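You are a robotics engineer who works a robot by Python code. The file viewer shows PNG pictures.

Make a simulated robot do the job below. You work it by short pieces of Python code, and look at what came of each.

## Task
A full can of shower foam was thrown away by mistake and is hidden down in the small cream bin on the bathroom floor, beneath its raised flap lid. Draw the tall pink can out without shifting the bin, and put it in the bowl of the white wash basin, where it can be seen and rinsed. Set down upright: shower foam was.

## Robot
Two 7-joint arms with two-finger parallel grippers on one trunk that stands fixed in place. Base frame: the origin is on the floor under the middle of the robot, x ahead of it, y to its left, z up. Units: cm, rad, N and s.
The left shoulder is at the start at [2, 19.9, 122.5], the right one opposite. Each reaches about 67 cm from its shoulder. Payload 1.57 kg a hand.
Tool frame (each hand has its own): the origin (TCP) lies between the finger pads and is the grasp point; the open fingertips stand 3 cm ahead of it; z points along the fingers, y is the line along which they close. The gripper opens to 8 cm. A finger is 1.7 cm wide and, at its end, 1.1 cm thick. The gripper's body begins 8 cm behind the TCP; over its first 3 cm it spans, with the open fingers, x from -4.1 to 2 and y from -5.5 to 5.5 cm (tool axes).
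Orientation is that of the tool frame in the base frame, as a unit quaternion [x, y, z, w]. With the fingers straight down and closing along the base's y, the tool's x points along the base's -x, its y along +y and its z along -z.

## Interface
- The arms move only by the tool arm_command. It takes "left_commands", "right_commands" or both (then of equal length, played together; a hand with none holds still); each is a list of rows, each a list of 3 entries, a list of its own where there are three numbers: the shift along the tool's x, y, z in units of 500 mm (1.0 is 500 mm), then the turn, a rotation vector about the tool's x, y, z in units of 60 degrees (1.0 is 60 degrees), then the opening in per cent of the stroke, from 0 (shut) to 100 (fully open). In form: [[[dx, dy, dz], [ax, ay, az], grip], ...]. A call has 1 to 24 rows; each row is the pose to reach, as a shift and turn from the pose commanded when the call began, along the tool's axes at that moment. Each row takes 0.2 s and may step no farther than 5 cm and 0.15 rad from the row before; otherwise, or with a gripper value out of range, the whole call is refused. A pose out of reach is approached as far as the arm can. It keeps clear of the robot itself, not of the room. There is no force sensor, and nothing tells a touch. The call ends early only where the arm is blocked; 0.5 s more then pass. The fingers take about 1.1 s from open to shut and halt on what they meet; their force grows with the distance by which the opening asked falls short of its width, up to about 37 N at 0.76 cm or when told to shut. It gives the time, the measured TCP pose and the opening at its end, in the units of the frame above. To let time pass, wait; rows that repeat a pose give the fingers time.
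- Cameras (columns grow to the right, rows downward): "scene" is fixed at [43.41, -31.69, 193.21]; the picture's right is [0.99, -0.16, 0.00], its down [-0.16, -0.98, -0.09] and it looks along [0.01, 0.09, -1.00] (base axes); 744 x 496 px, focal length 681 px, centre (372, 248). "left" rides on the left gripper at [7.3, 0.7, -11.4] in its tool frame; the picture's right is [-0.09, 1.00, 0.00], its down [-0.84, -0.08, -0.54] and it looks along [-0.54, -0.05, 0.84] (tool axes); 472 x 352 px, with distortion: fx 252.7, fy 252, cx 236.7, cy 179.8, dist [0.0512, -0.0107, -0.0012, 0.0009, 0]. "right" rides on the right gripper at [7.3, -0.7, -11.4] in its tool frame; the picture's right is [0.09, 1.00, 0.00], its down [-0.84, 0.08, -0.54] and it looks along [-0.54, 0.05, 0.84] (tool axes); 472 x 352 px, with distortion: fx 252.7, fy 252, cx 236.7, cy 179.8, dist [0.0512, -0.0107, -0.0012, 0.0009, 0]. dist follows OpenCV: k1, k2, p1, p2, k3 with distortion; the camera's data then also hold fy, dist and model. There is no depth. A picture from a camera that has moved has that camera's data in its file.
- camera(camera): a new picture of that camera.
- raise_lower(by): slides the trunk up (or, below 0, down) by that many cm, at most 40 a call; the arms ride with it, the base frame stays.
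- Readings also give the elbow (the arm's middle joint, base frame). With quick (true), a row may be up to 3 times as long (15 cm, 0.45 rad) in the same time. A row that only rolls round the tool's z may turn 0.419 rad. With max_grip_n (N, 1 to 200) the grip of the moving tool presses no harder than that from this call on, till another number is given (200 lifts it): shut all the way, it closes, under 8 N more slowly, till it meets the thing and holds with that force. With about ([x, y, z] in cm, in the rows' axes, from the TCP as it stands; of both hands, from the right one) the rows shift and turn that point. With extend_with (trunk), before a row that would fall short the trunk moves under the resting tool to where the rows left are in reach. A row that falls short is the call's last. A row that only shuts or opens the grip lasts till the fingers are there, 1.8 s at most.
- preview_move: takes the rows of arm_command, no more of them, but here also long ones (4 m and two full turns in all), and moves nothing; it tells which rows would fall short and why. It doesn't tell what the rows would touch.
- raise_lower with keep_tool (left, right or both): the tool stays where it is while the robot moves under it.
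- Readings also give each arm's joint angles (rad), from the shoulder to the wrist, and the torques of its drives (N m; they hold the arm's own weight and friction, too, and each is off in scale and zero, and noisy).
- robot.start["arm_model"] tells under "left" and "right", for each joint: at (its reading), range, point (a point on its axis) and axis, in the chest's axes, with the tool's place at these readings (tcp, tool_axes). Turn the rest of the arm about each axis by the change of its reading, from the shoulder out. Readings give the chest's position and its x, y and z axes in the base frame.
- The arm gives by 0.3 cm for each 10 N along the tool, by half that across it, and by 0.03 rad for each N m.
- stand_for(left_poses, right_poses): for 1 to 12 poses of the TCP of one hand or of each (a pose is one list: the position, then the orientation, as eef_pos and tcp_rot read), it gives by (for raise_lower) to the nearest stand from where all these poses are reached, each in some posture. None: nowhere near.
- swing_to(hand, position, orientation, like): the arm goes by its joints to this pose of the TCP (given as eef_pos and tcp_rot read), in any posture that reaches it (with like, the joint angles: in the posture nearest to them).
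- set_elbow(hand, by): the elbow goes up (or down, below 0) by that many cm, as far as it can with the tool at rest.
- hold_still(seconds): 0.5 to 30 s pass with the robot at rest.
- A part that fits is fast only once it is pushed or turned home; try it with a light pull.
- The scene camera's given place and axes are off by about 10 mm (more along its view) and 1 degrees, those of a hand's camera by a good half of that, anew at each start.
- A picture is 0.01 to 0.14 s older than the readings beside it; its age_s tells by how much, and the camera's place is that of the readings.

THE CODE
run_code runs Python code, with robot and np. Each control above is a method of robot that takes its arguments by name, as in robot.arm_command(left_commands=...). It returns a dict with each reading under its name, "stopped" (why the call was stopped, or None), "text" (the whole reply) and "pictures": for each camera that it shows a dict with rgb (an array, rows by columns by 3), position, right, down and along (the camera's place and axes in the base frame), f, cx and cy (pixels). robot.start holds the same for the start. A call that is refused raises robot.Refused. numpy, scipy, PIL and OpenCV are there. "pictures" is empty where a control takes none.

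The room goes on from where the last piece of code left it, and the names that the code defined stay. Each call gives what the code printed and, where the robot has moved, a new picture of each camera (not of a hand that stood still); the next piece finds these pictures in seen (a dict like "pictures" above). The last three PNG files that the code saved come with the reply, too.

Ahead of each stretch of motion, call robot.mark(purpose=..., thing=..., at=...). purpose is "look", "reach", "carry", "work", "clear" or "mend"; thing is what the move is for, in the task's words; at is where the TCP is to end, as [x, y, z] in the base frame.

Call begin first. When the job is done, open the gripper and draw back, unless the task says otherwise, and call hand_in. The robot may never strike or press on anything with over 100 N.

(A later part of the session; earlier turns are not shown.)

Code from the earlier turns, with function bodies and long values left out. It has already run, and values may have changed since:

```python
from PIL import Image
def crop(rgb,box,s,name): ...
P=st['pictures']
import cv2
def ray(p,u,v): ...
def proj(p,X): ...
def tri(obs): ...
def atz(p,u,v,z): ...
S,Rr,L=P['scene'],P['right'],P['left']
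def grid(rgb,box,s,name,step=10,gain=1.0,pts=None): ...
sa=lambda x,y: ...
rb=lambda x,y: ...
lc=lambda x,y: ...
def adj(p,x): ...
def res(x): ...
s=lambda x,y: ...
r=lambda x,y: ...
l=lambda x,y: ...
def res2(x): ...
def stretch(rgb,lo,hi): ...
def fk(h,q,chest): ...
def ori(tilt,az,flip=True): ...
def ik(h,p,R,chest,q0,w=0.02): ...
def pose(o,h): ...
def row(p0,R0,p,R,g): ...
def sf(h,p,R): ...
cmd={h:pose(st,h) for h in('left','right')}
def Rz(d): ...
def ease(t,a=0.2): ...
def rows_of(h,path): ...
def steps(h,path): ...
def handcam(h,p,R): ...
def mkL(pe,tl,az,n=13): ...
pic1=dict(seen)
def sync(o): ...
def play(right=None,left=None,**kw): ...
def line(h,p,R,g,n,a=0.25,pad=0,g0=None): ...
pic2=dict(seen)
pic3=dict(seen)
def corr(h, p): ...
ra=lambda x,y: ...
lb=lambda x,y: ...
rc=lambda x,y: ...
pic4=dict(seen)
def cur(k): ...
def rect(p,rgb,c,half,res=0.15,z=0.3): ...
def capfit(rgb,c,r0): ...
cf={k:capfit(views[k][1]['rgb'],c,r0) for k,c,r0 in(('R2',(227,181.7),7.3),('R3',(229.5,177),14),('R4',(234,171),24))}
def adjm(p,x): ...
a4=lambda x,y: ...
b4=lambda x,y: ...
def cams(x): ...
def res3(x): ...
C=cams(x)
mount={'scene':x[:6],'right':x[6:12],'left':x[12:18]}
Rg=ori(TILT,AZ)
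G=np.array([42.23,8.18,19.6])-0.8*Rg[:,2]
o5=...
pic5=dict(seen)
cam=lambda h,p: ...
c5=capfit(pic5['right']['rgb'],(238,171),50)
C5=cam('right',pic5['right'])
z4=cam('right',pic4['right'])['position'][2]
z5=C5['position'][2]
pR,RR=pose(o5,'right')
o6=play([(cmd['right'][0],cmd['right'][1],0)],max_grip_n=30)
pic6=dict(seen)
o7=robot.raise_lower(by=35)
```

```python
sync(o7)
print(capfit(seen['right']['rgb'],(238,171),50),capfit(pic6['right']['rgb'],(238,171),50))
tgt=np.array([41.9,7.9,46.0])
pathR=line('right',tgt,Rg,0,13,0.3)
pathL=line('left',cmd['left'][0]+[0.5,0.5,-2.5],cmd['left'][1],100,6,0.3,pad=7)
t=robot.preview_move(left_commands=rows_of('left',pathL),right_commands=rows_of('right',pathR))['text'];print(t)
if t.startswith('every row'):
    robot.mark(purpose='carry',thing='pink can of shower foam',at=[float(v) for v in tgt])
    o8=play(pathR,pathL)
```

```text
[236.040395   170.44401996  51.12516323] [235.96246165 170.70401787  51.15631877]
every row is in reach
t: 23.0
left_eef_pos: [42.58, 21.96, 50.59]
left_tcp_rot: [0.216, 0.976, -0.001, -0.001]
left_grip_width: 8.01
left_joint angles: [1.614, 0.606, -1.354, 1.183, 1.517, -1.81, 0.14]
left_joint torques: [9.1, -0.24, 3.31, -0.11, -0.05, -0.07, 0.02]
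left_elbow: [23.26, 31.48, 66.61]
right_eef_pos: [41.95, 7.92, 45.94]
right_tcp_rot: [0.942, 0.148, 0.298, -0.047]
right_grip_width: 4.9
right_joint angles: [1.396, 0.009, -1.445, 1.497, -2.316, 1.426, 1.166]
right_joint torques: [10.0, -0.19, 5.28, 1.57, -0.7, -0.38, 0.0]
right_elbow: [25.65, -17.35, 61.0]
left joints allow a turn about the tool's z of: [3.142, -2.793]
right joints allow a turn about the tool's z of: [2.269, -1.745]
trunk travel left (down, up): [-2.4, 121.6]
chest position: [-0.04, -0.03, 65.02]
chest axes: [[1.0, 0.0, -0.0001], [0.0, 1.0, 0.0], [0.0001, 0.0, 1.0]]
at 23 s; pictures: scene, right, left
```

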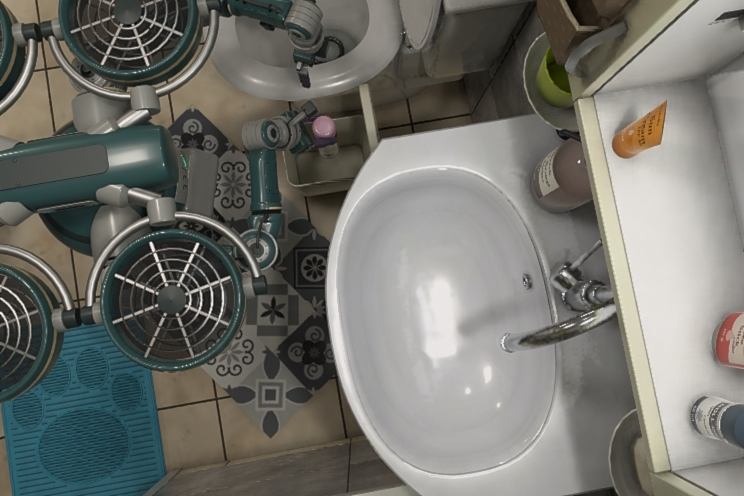

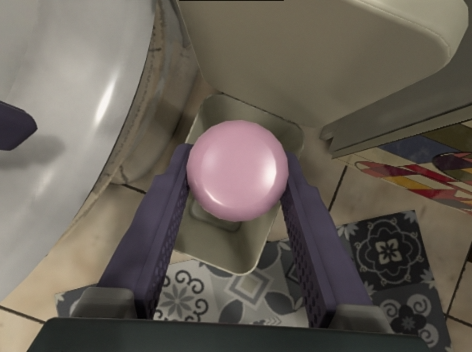

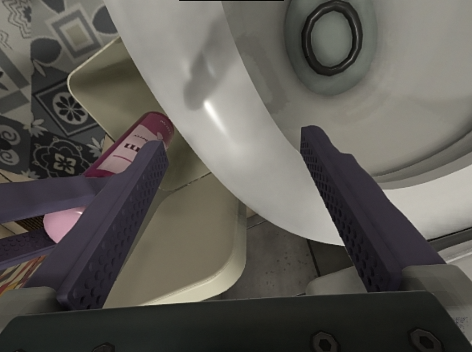

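```python
pic8=dict(seen)
robot.mark(purpose='carry',thing='pink can of shower foam',at=[41.9,7.9,103.5])
for by in (40,17.5):
    o9=robot.raise_lower(by=by)
    if o9['stopped']: sync(o9);break
    for h in cmd: cmd[h]=(cmd[h][0]+[0,0,by],cmd[h][1])
print(o9['text'])
```

```text
t: 30.8
left_eef_pos: [42.43, 21.9, 107.91]
left_tcp_rot: [0.216, 0.976, -0.001, -0.001]
left_grip_width: 8.01
left_joint angles: [1.618, 0.606, -1.36, 1.18, 1.518, -1.806, 0.138]
left_joint torques: [9.54, -0.75, 3.46, -0.45, -0.01, -0.15, 0.03]
left_elbow: [23.17, 31.55, 124.01]
right_eef_pos: [42.01, 7.86, 103.37]
right_tcp_rot: [0.942, 0.148, 0.298, -0.047]
right_grip_width: 4.9
right_joint angles: [1.408, 0.009, -1.459, 1.496, -2.304, 1.415, 1.173]
right_joint torques: [10.35, -0.52, 5.56, 1.57, -0.59, -0.33, -0.07]
right_elbow: [25.67, -17.46, 118.62]
trunk travel left (down, up): [-59.9, 64.1]
chest position: [0.11, 0.06, 122.47]
chest axes: [[1.0, 0.0, -0.0001], [0.0, 1.0, 0.0], [0.0001, 0.0, 1.0]]
at 31 s; pictures: scene, right, left
```

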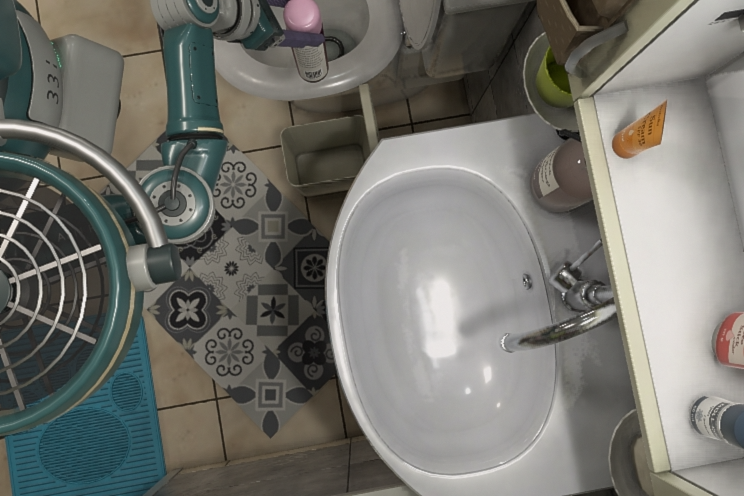

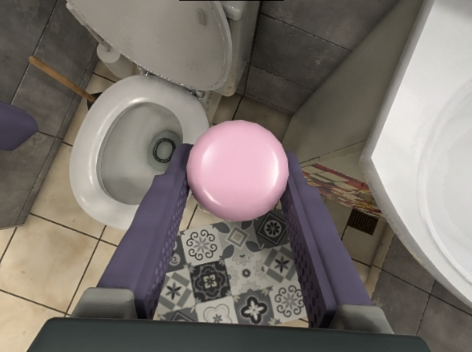

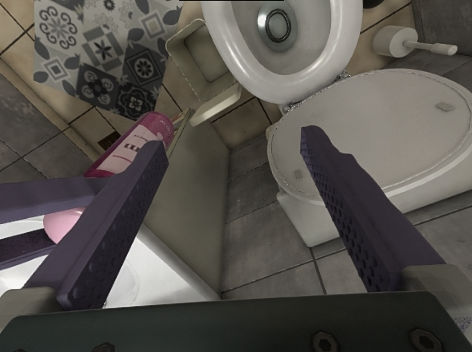

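```python
pic9=dict(seen)
SC=C['S'];LC=cam('left',pic9['left'])
pR,RR=pose(o9,'right');p6,R6=pose(o6,'right')
def canpts(pR,RR,zs,n=36,r=2.45):
    out=[]
    for z in zs:
        for t in np.linspace(0,2*np.pi,n,endpoint=False):
            X=np.array([42.2+r*np.cos(t),8.15+r*np.sin(t),z]);out.append(pR+RR@R6.T@(X-p6))
    return np.array(out)
cp=canpts(pR,RR,[0.4,21.2])
grid(pic9['scene']['rgb'],(260,0,360,100),9,'a.png',10,1.2,proj(SC,cp))
grid(pic9['left']['rgb'],(30,95,190,255),6,'b.png',10,1.3,proj(LC,cp))
grid(pic1['right']['rgb'],(180,200,472,340),4,'c.png',10,0.9)
```

```text
at 31 s; pictures: a.png, b.png, c.png
```

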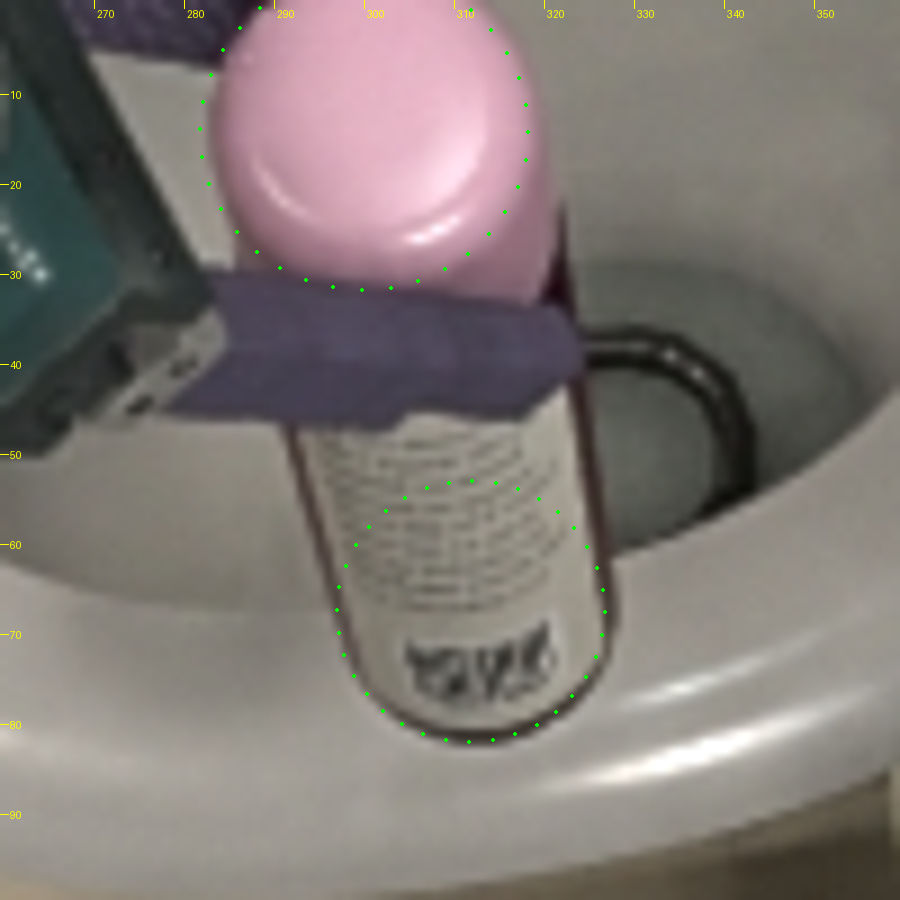

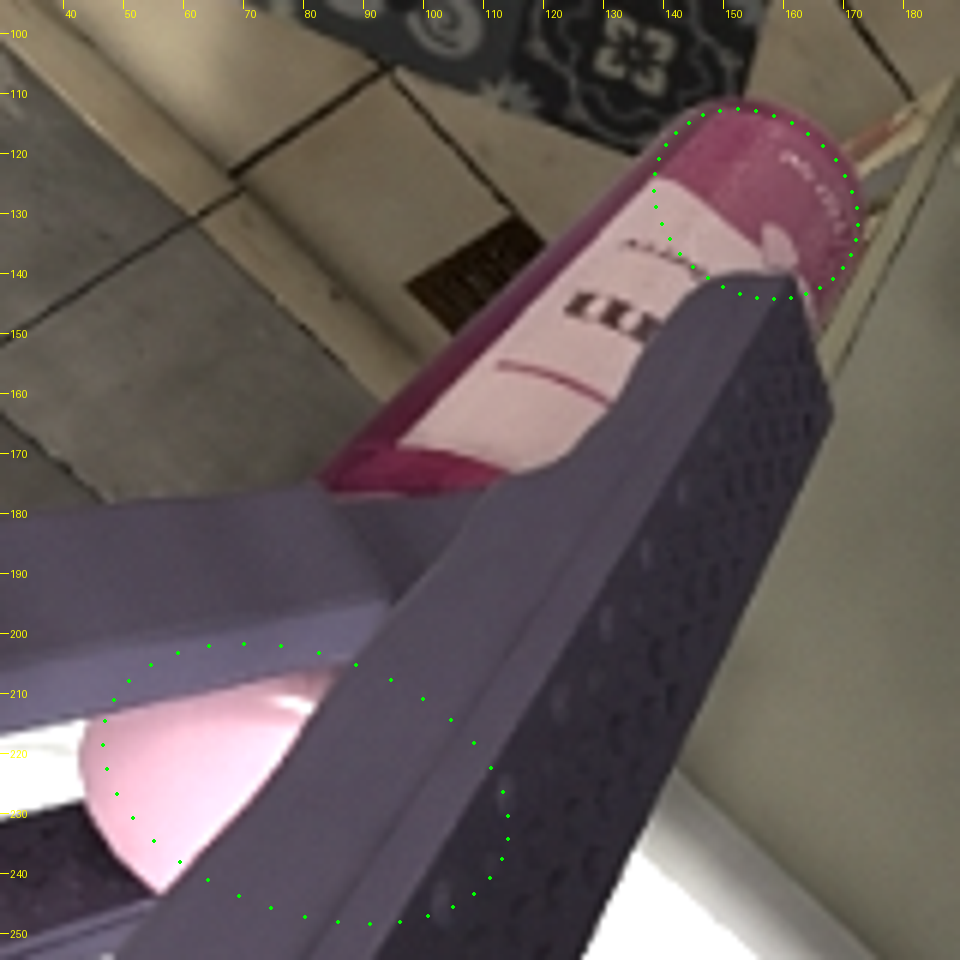

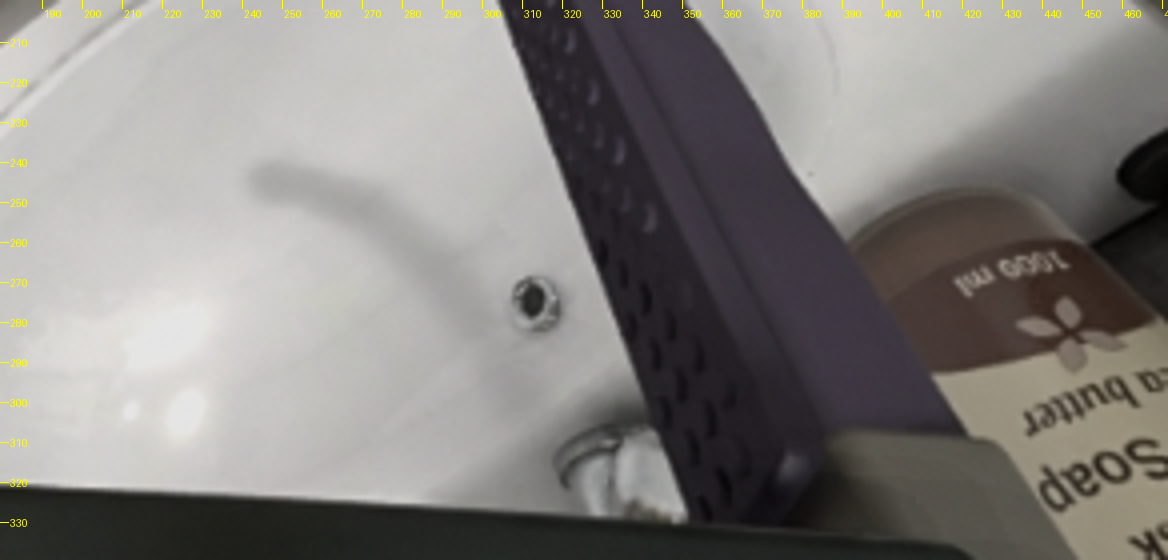

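```python
print('tip',tri([(C['S'],465,329),(C['L0'],44.5,215.5),(C['R1'],246.5,244)]),tri([(C['S'],465,329),(C['R1'],246.5,244)]))
grid(stretch(pic1['right']['rgb'],185,245),(100,130,400,330),4,'a.png',10)
g=cv2.GaussianBlur(np.mean([p['scene']['rgb'].astype(np.float32).mean(2) for p in (P,pic1,pic2,pic3,pic4,pic5,pic6,pic8,pic9)],0),(0,0),.8)
hp=g-cv2.GaussianBlur(g,(0,0),5)
im=np.repeat(np.clip(128+hp*35,0,255).astype(np.uint8)[...,None],3,2)
grid(im,(320,150,580,490),4,'b.png',20,pts=proj(SC,[(57,-36,74.5),(56.3,-34,74.5)]))
p0,R0=cmd['right']
for az in(-10,0):
    rr=[(np.array([46,-5,110.]),ori(35,8),0),(np.array([52,-22,110.]),ori(35,az),0),(np.array([55,-32,109.]),ori(35,az),0),(np.array([56.5,-34,94.]),ori(35,az),0)]
    print(az,robot.preview_move(right_commands=rows_of('right',rr))['text'])
```

```text
tip (array([ 60.95, -38.86,  74.52]), [0.02, 0.08, 0.08]) (array([ 61.  , -38.86,  74.42]), [0.01, 0.01])
-10 every row is in reach
0 every row is in reach
at 31 s; pictures: scene, a.png, b.png
```

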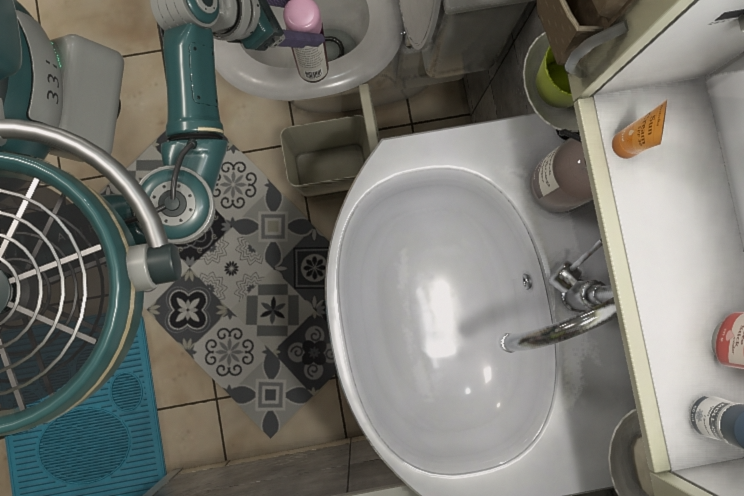

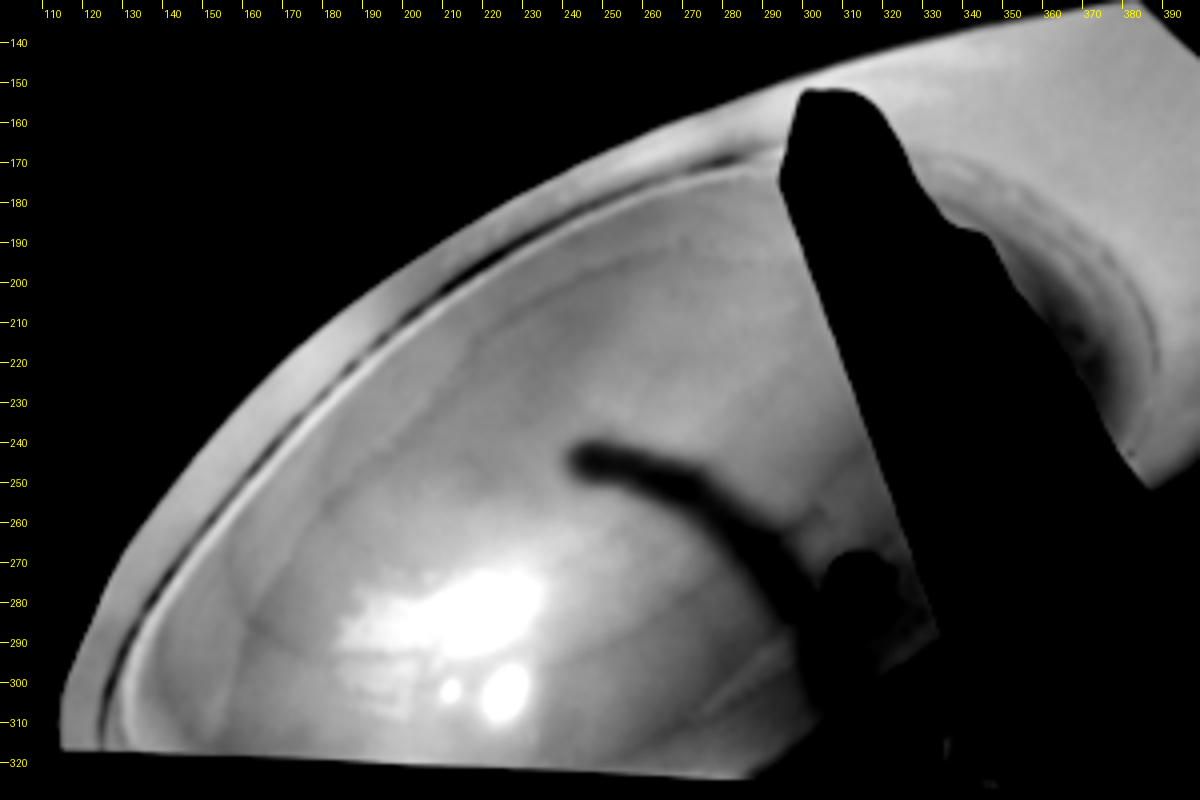

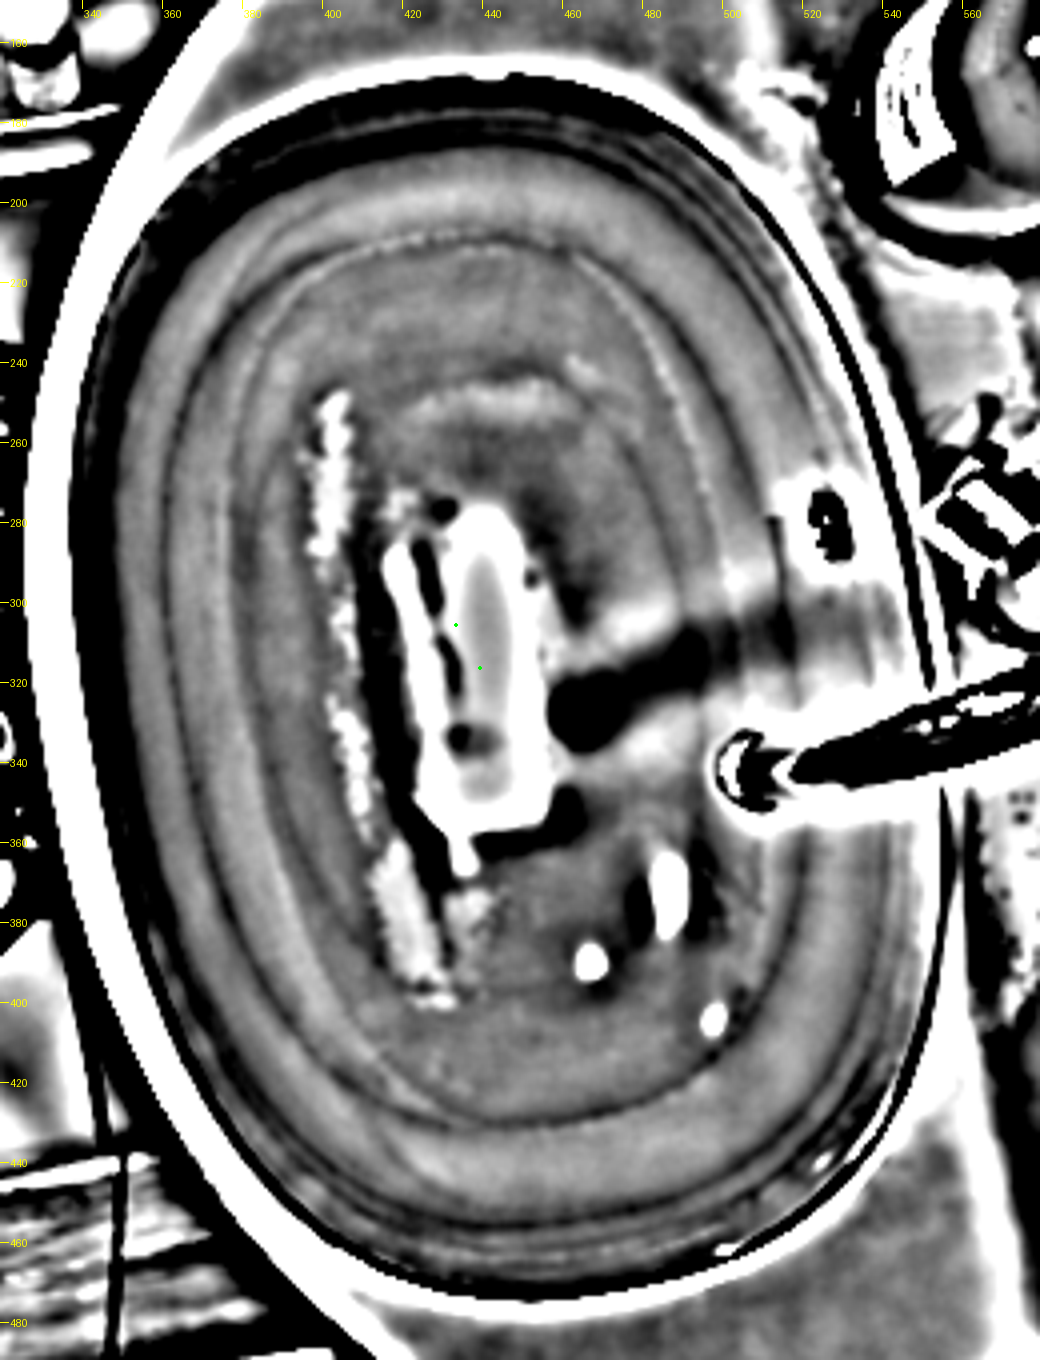

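```python
from scipy.interpolate import CubicSpline,PchipInterpolator
sh=np.array([(246.5,244),(260,248),(272,254),(285,265),(295,278),(303,295)]);shd=PchipInterpolator(np.arange(6),sh)(np.linspace(0,5,200))
for uv in[(472,325),(480,320),(490,315),(505,311),(520,307)]:
    print(uv,min((tri([(SC,*uv),(C['R1'],*w)]) for w in shd),key=lambda a:a[1][0]))
def curve(h,wps,azs,n,g,a=0.25,tilt=35):
    W=np.array([cmd[h][0]]+wps,float);d=np.r_[0,np.cumsum(np.linalg.norm(np.diff(W,axis=0),axis=1))];d/=d[-1]
    f=PchipInterpolator(d,W);return [(f(ease(i/n,a)),ori(tilt,azs[0]+(azs[1]-azs[0])*ease(i/n,a)),g) for i in range(1,n+1)]
H=[55.2,-32.0,106.0]
pathR=curve('right',[(44.5,1,109),(48,-9,110.3),(52.5,-21,110),H],(18,-3),22,0)
print(steps('right',pathR),[tuple(map(float,p.round(1))) for p,_,_ in pathR[3::3]])
t=robot.preview_move(right_commands=rows_of('right',pathR))['text'];print(t)
if t.startswith('every row'):
    robot.mark(purpose='carry',thing='pink can of shower foam',at=H)
    o10=play(pathR)
```

```text
(472, 325) (array([ 62.27, -38.39,  74.66]), [0.01, 0.01])
(480, 320) (array([ 63.71, -37.74,  75.26]), [0.01, 0.01])
(490, 315) (array([ 65.42, -37.16,  76.05]), [0.0, 0.0])
(505, 311) (array([ 67.83, -36.9 ,  77.22]), [0.01, 0.01])
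(520, 307) (array([ 69.9 , -36.55,  79.78]), [0.0, 0.0])
(np.float64(2.79), 0.022) [(43.0, 5.1, 106.5), (45.2, -1.0, 109.4), (47.9, -8.8, 110.3), (50.9, -16.4, 110.2), (53.3, -24.0, 109.5), (54.8, -30.0, 107.1), (55.2, -32.0, 106.0)]
every row is in reach
t: 35.5
left_eef_pos: [42.46, 21.89, 108.01]
left_tcp_rot: [0.216, 0.976, -0.001, -0.001]
left_grip_width: 8.01
left_joint angles: [1.618, 0.604, -1.36, 1.18, 1.52, -1.808, 0.138]
left_joint torques: [9.18, -0.24, 3.16, -0.21, -0.04, -0.09, 0.03]
left_elbow: [23.17, 31.55, 124.01]
right_eef_pos: [55.24, -31.98, 106.01]
right_tcp_rot: [0.953, -0.027, 0.3, 0.011]
right_grip_width: 4.9
right_joint angles: [1.415, 0.733, -1.21, 1.016, -1.998, 1.143, 0.325]
right_joint torques: [10.89, 1.35, 4.67, 1.55, -0.18, -0.89, -0.09]
right_elbow: [21.15, -33.78, 120.05]
right joints allow a turn about the tool's z of: [2.793, -3.316]
trunk travel left (down, up): [-59.9, 64.1]
chest position: [0.1, 0.07, 122.47]
chest axes: [[1.0, 0.0, -0.0001], [0.0, 1.0, 0.0001], [0.0001, -0.0001, 1.0]]
at 36 s; pictures: scene, right
```

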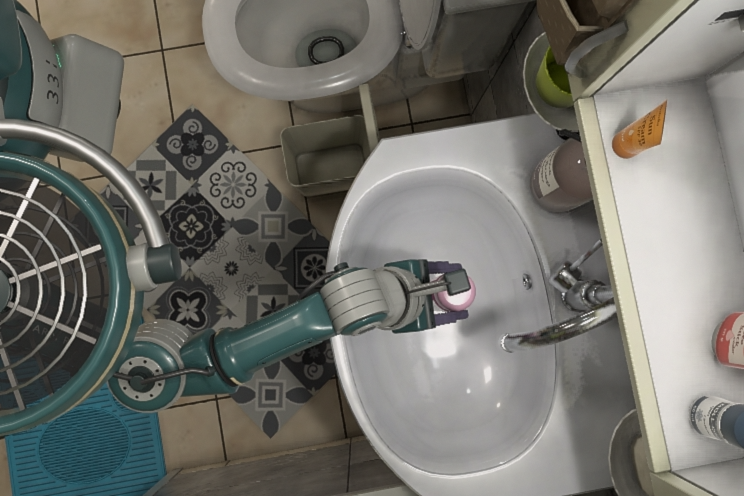

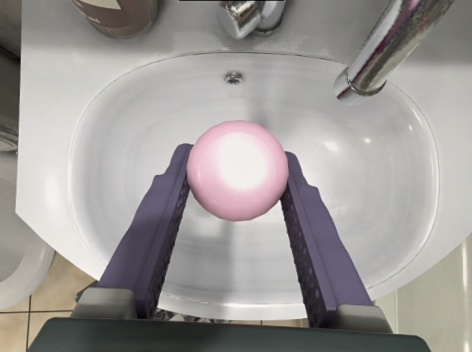

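```python
pic10=dict(seen);RC=cam('right',pic10['right'])
print('spout',tri([(SC,508,342),(RC,349,88)]),'ovf',tri([(C['R0'],161.2,286.3),(RC,234,77.5)]))
for uv in[(365,75),(385,45),(405,15)]:
    ws=[(u,342-(u-508)*0.16-max(0,u-555)*0.17) for u in np.arange(505,615,.5)]
    print(min((tri([(SC,*w),(RC,*uv)]) for w in ws),key=lambda a:a[1][0]))
print('cam box',[atz(SC,u,v,121.5) for u,v in[(446,272),(466,269),(470,290),(449,294)]])
print(capfit(pic10['right']['rgb'],(237,171),50))
grid(stretch(pic10['right']['rgb'],150,230),(40,30,460,330),3,'a.png',20)
grid(pic10['scene']['rgb'],(400,240,560,370),6,'b.png',10)
```

```text
spout (array([ 62.19, -39.98, 102.07]), [0.14, 0.14]) ovf (array([ 70.9 , -32.54,  83.06]), [0.06, 0.06])
(array([ 61.8 , -39.69, 104.65]), [0.0, 0.0])
(array([ 62.4 , -39.52, 106.73]), [0.01, 0.01])
(array([ 62.89, -39.4 , 108.27]), [0.0, 0.0])
cam box [array([ 53.29, -29.9 , 121.5 ]), array([ 55.43, -29.95, 121.5 ]), array([ 55.44, -32.2 , 121.5 ]), array([ 53.18, -32.23, 121.5 ])]
[237.84493105 168.1644361   52.8221011 ]
at 36 s; pictures: a.png, b.png
```

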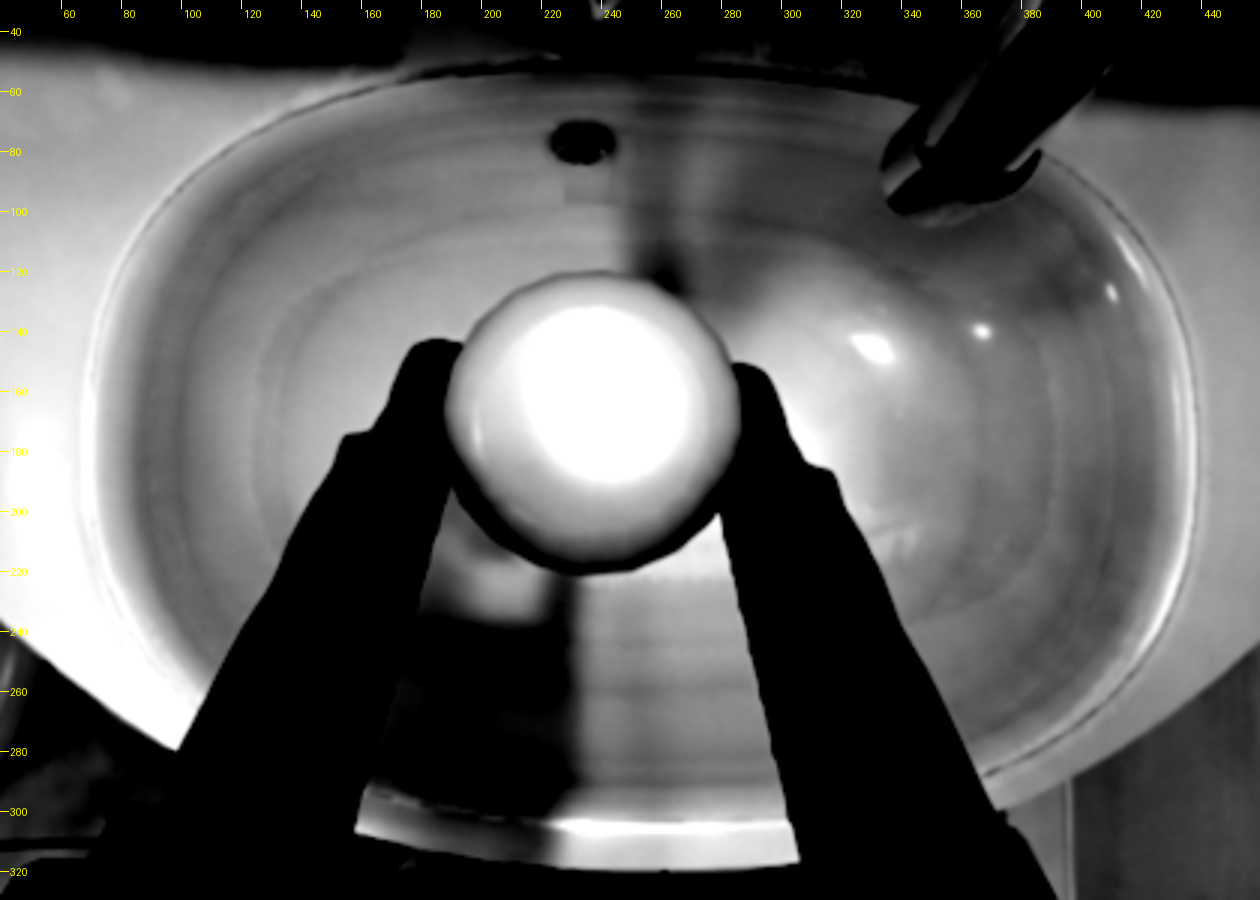

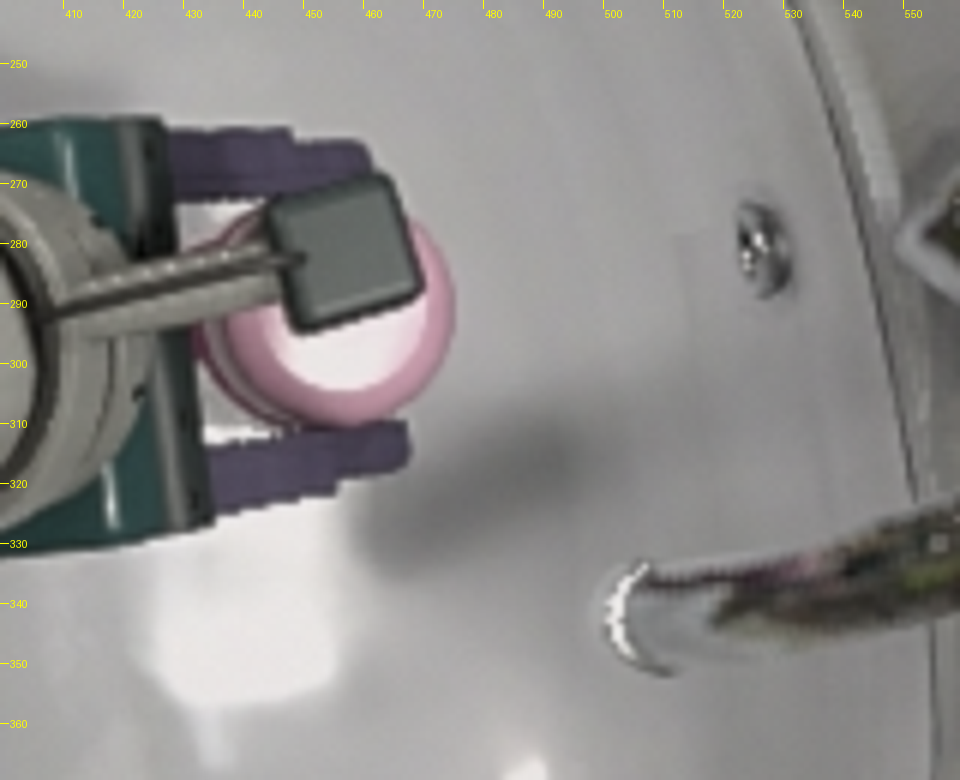

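```python
Rp=ori(35,-3);PX=np.array([56.55,-34.4,94.7])
def tq(n=6):
    a=[robot.camera(camera='right') for _ in range(n)]
    return np.mean([o['right_joint torques'] for o in a if 'right_joint torques' in o],0).round(2) if 'right_joint torques' in a[0] else None
print(tq())
pathR=curve('right',[(56.1,-33.6,100.5),PX],(-3,-3),11,0,0.4)
t=robot.preview_move(right_commands=rows_of('right',pathR))['text'];print(t)
if t.startswith('every row'):
    robot.mark(purpose='carry',thing='pink can of shower foam',at=[56.55,-34.4,94.0])
    o11=play(pathR);print(tq())
```

```text
None
every row is in reach
t: 38.2
left_eef_pos: [42.46, 21.88, 108.01]
left_tcp_rot: [0.216, 0.976, -0.001, -0.001]
left_grip_width: 8.01
left_joint angles: [1.618, 0.604, -1.36, 1.18, 1.52, -1.808, 0.138]
left_joint torques: [8.99, -0.05, 3.27, -0.29, -0.04, -0.07, 0.03]
left_elbow: [23.17, 31.55, 124.01]
right_eef_pos: [56.51, -34.37, 94.8]
right_tcp_rot: [0.953, -0.025, 0.301, 0.01]
right_grip_width: 4.9
right_joint angles: [1.237, 0.515, -1.173, 0.475, -1.895, 0.805, -0.023]
right_joint torques: [12.18, 1.98, 2.51, 2.2, -0.07, -0.83, 0.0]
right_elbow: [23.14, -29.45, 116.0]
right joints allow a turn about the tool's z of: [2.967, -2.967]
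trunk travel left (down, up): [-59.9, 64.1]
chest position: [0.1, 0.06, 122.47]
chest axes: [[1.0, 0.0, -0.0002], [0.0, 1.0, 0.0001], [0.0002, -0.0001, 1.0]]
None
at 38 s; pictures: scene, right
```

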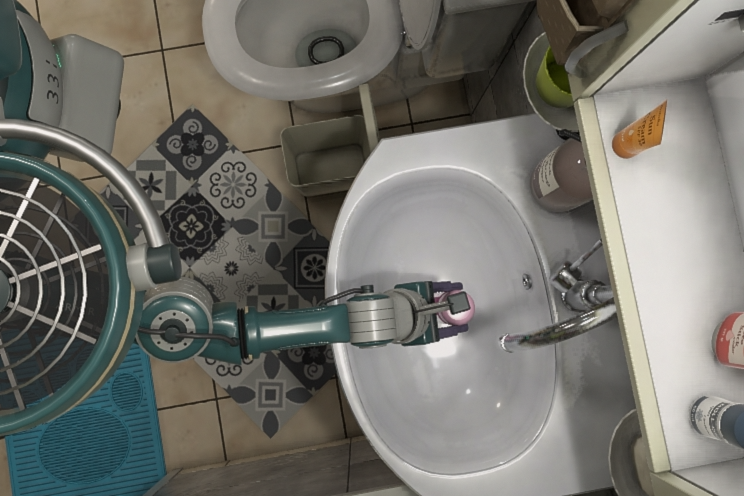

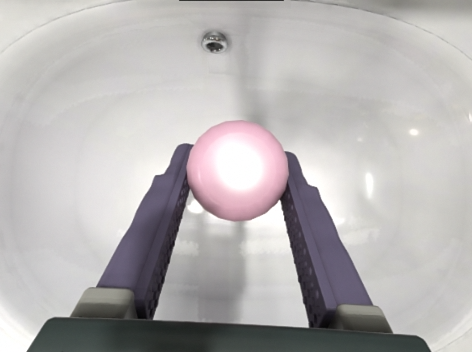

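```python
pic11=dict(seen)
print(robot.preview_move(right_commands=rows_of('right',[(PX-[0,0,d],Rp,0) for d in(.5,1,1.3,1.6)]))['text'])
import io,contextlib
def quiet(*a,**k):
    with contextlib.redirect_stdout(io.StringIO()): return play(*a,**k)
robot.mark(purpose='carry',thing='pink can of shower foam',at=[56.55,-34.4,94.0])
base=-0.85
for dz in (0.35,0.25,0.25,0.2):
    o12=quiet([(cmd['right'][0]-[0,0,dz],Rp,0)])
    T=o12['right_joint torques'];print(cmd['right'][0],o12['right_eef_pos'],o12['right_tcp_rot'],T,o12['right_joint angles'],o12['chest position'],o12['stopped'])
    if o12['stopped'] or T[5]-base>0.25: break
```

```text
every row is in reach
[ 56.55 -34.4   94.35] [56.52, -34.6, 94.38] [0.953, -0.025, 0.301, 0.01] [11.51, 0.94, 2.69, 1.82, -0.08, -0.88, 0.05] [1.232, 0.506, -1.168, 0.45, -1.888, 0.794, -0.044] [0.1, 0.07, 122.47] None
[ 56.55 -34.4   94.1 ] [56.53, -34.5, 94.08] [0.953, -0.025, 0.3, 0.011] [11.49, 1.18, 2.61, 1.95, 0.09, -0.88, -0.09] [1.229, 0.499, -1.166, 0.436, -1.885, 0.785, -0.051] [0.1, 0.07, 122.47] None
[ 56.55 -34.4   93.85] [56.54, -34.46, 93.72] [0.953, -0.026, 0.3, 0.01] [12.06, 1.01, 2.41, 1.64, 0.0, -0.88, -0.05] [1.23, 0.478, -1.159, 0.391, -1.871, 0.778, -0.086] [0.11, 0.07, 122.47] None
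[ 56.55 -34.4   93.65] [56.56, -34.45, 93.72] [0.953, -0.025, 0.301, 0.01] [10.38, 0.99, 2.05, 1.27, -0.09, -0.55, -0.07] [1.229, 0.48, -1.159, 0.398, -1.871, 0.777, -0.08] [0.13, 0.05, 122.48] None
at 41 s; pictures: scene, right
```

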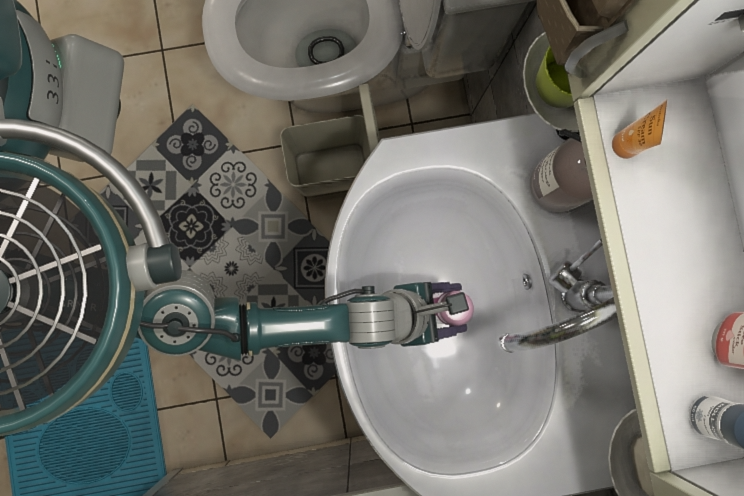

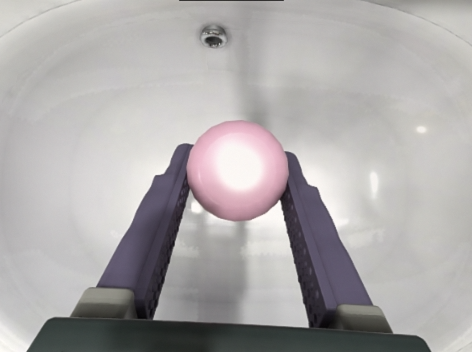

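```python
pic12=dict(seen)
robot.mark(purpose='clear',thing='pink can of shower foam',at=[56.55,-34.4,93.7])
o13=play([(cmd['right'][0],Rp,90)])
```

```text
t: 41.5
left_eef_pos: [42.47, 21.88, 108.01]
left_tcp_rot: [0.216, 0.976, -0.001, -0.001]
left_grip_width: 8.01
left_joint angles: [1.618, 0.604, -1.36, 1.18, 1.52, -1.808, 0.138]
left_joint torques: [9.27, -0.3, 3.28, -0.13, -0.07, -0.08, 0.02]
left_elbow: [23.17, 31.55, 124.01]
right_eef_pos: [56.44, -34.38, 93.63]
right_tcp_rot: [0.953, -0.025, 0.301, 0.01]
right_grip_width: 7.17
right_joint angles: [1.23, 0.466, -1.152, 0.365, -1.864, 0.77, -0.105]
right_joint torques: [10.61, 1.66, 2.08, 1.93, -0.01, -0.72, -0.04]
right_elbow: [23.43, -28.49, 115.86]
right joints allow a turn about the tool's z of: [3.316, -2.967]
trunk travel left (down, up): [-59.9, 64.1]
chest position: [0.11, 0.06, 122.47]
chest axes: [[1.0, 0.0, 0.0], [0.0, 1.0, 0.0], [0.0, 0.0, 1.0]]
at 42 s; pictures: scene, right
```

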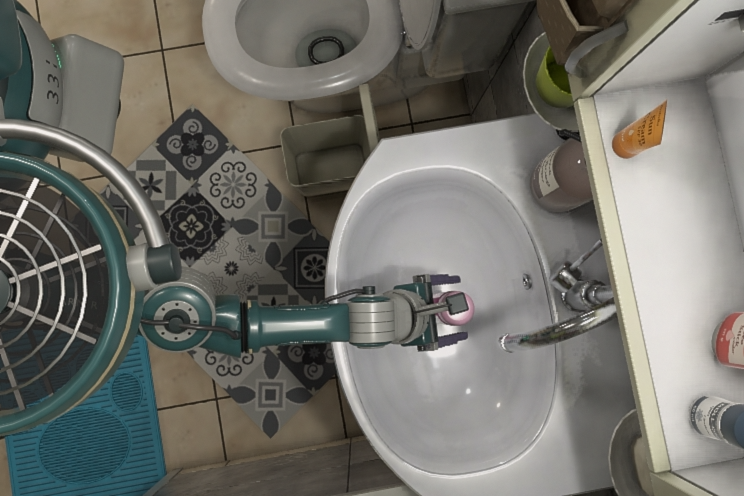

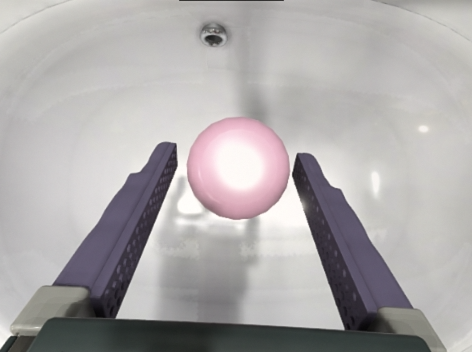

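```python
pic13=dict(seen)
E=[45.0,-33.0,102.5]
pathR=curve('right',[(52.3,-34.2,98.8),E],(-3,-3),10,90,0.35)
pathR=[(p,R,90 if i<4 else 100) for i,(p,R,g) in enumerate(pathR)]
t=robot.preview_move(right_commands=rows_of('right',pathR))['text'];print(t)
if t.startswith('every row'):
    robot.mark(purpose='clear',thing='pink can of shower foam',at=E)
    o14=play(pathR)
```

```text
every row is in reach
t: 43.8
left_eef_pos: [42.47, 21.87, 108.01]
left_tcp_rot: [0.216, 0.976, -0.001, -0.001]
left_grip_width: 8.01
left_joint angles: [1.618, 0.604, -1.36, 1.18, 1.52, -1.808, 0.138]
left_joint torques: [9.02, 0.03, 3.29, -0.13, -0.06, -0.05, 0.02]
left_elbow: [23.17, 31.55, 124.01]
right_eef_pos: [44.95, -32.97, 102.42]
right_tcp_rot: [0.953, -0.028, 0.302, 0.009]
right_grip_width: 8.02
right_joint angles: [1.175, 1.194, -1.183, 1.756, -2.072, 1.11, 0.668]
right_joint torques: [7.24, 2.28, 5.43, 0.99, -0.27, -0.5, -0.08]
right_elbow: [12.63, -41.38, 118.92]
right joints allow a turn about the tool's z of: [2.443, -3.665]
trunk travel left (down, up): [-59.9, 64.1]
chest position: [0.11, 0.06, 122.47]
chest axes: [[1.0, 0.0, 0.0], [0.0, 1.0, 0.0], [0.0, 0.0, 1.0]]
at 44 s; pictures: scene, right
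```

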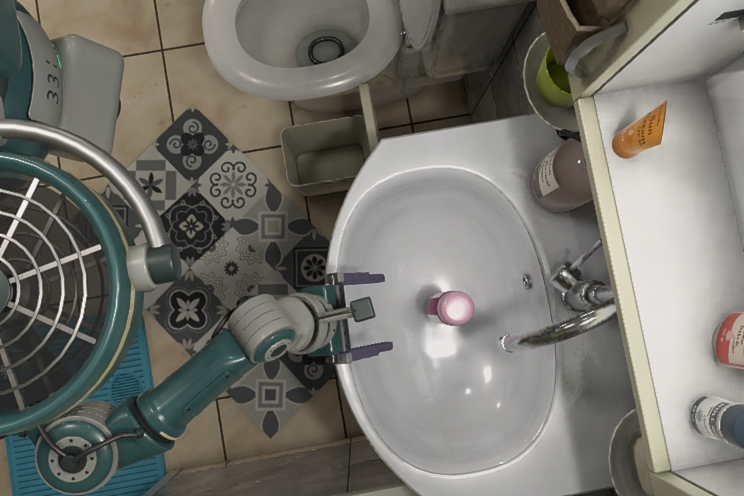

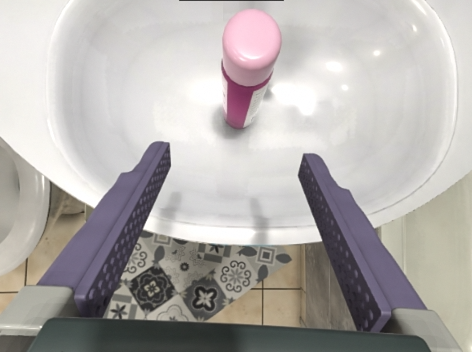

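```python
pf=robot.camera(camera='scene')['pictures']['scene'];RC=cam('right',seen['right'])
ring=[(57.0+2.5*np.cos(t),-34.3+2.5*np.sin(t),z) for z in(73.9,94.7) for t in np.linspace(0,2*np.pi,30)]
grid(seen['right']['rgb'],(190,0,320,140),6,'a.png',10,0.9,proj(RC,ring))
box=(265,80,400,205)
a=Image.fromarray(S['rgb']).crop(box).resize((540,500),Image.BICUBIC);b=Image.fromarray(pf['rgb']).crop(box).resize((540,500),Image.BICUBIC)
im=Image.new('RGB',(1080,500));im.paste(a,(0,0));im.paste(b,(540,0));im.save('b.png')
gr=lambda x,b:x[b[1]:b[3],b[0]:b[2]].astype(np.float32).mean(2)
for nm,bx in(('bin',(276,115,316,200)),('lid',(352,84,382,136))):
    print(nm,cv2.phaseCorrelate(gr(S['rgb'],bx),gr(pf['rgb'],bx)))
print('cap',capfit(pic13['scene']['rgb'],(456,308),17)[:2],capfit(pf['rgb'],(456,308),17)[:2])
```

```text
bin ((0.0050670193073933945, 0.047788094399990655), 0.984198788801829)
lid ((-0.031943674807054734, -0.12178667322099201), 0.9914183899208352)
cap [454.67718026 305.18618323] [454.71582289 308.08151935]
at 44 s; pictures: a.png, b.png
```

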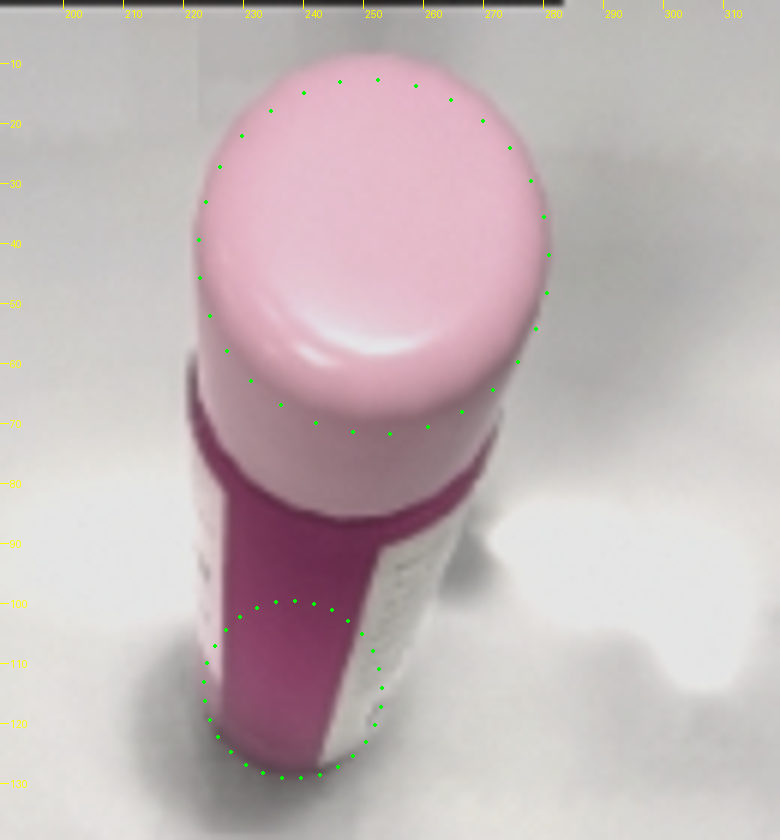

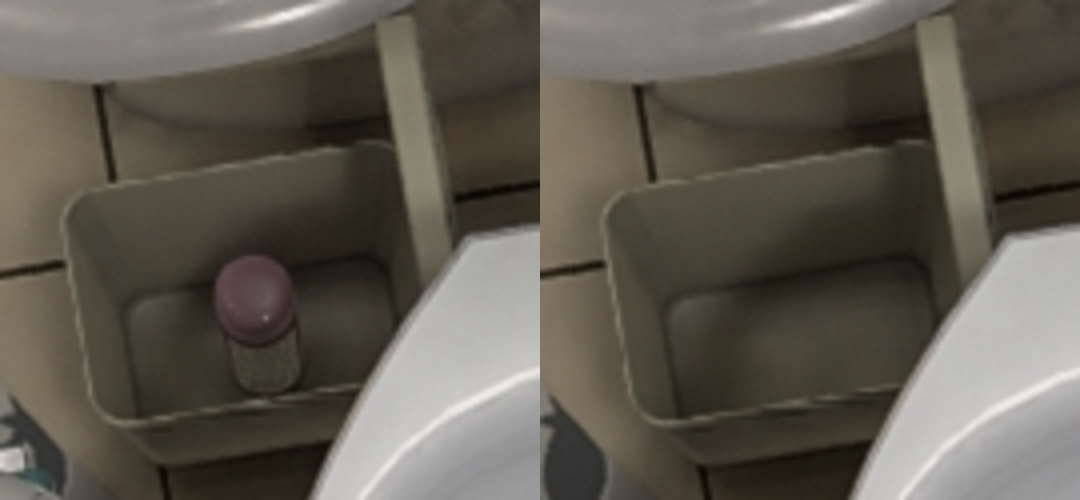

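Request:
hand_in()

```text
Handed in.
```

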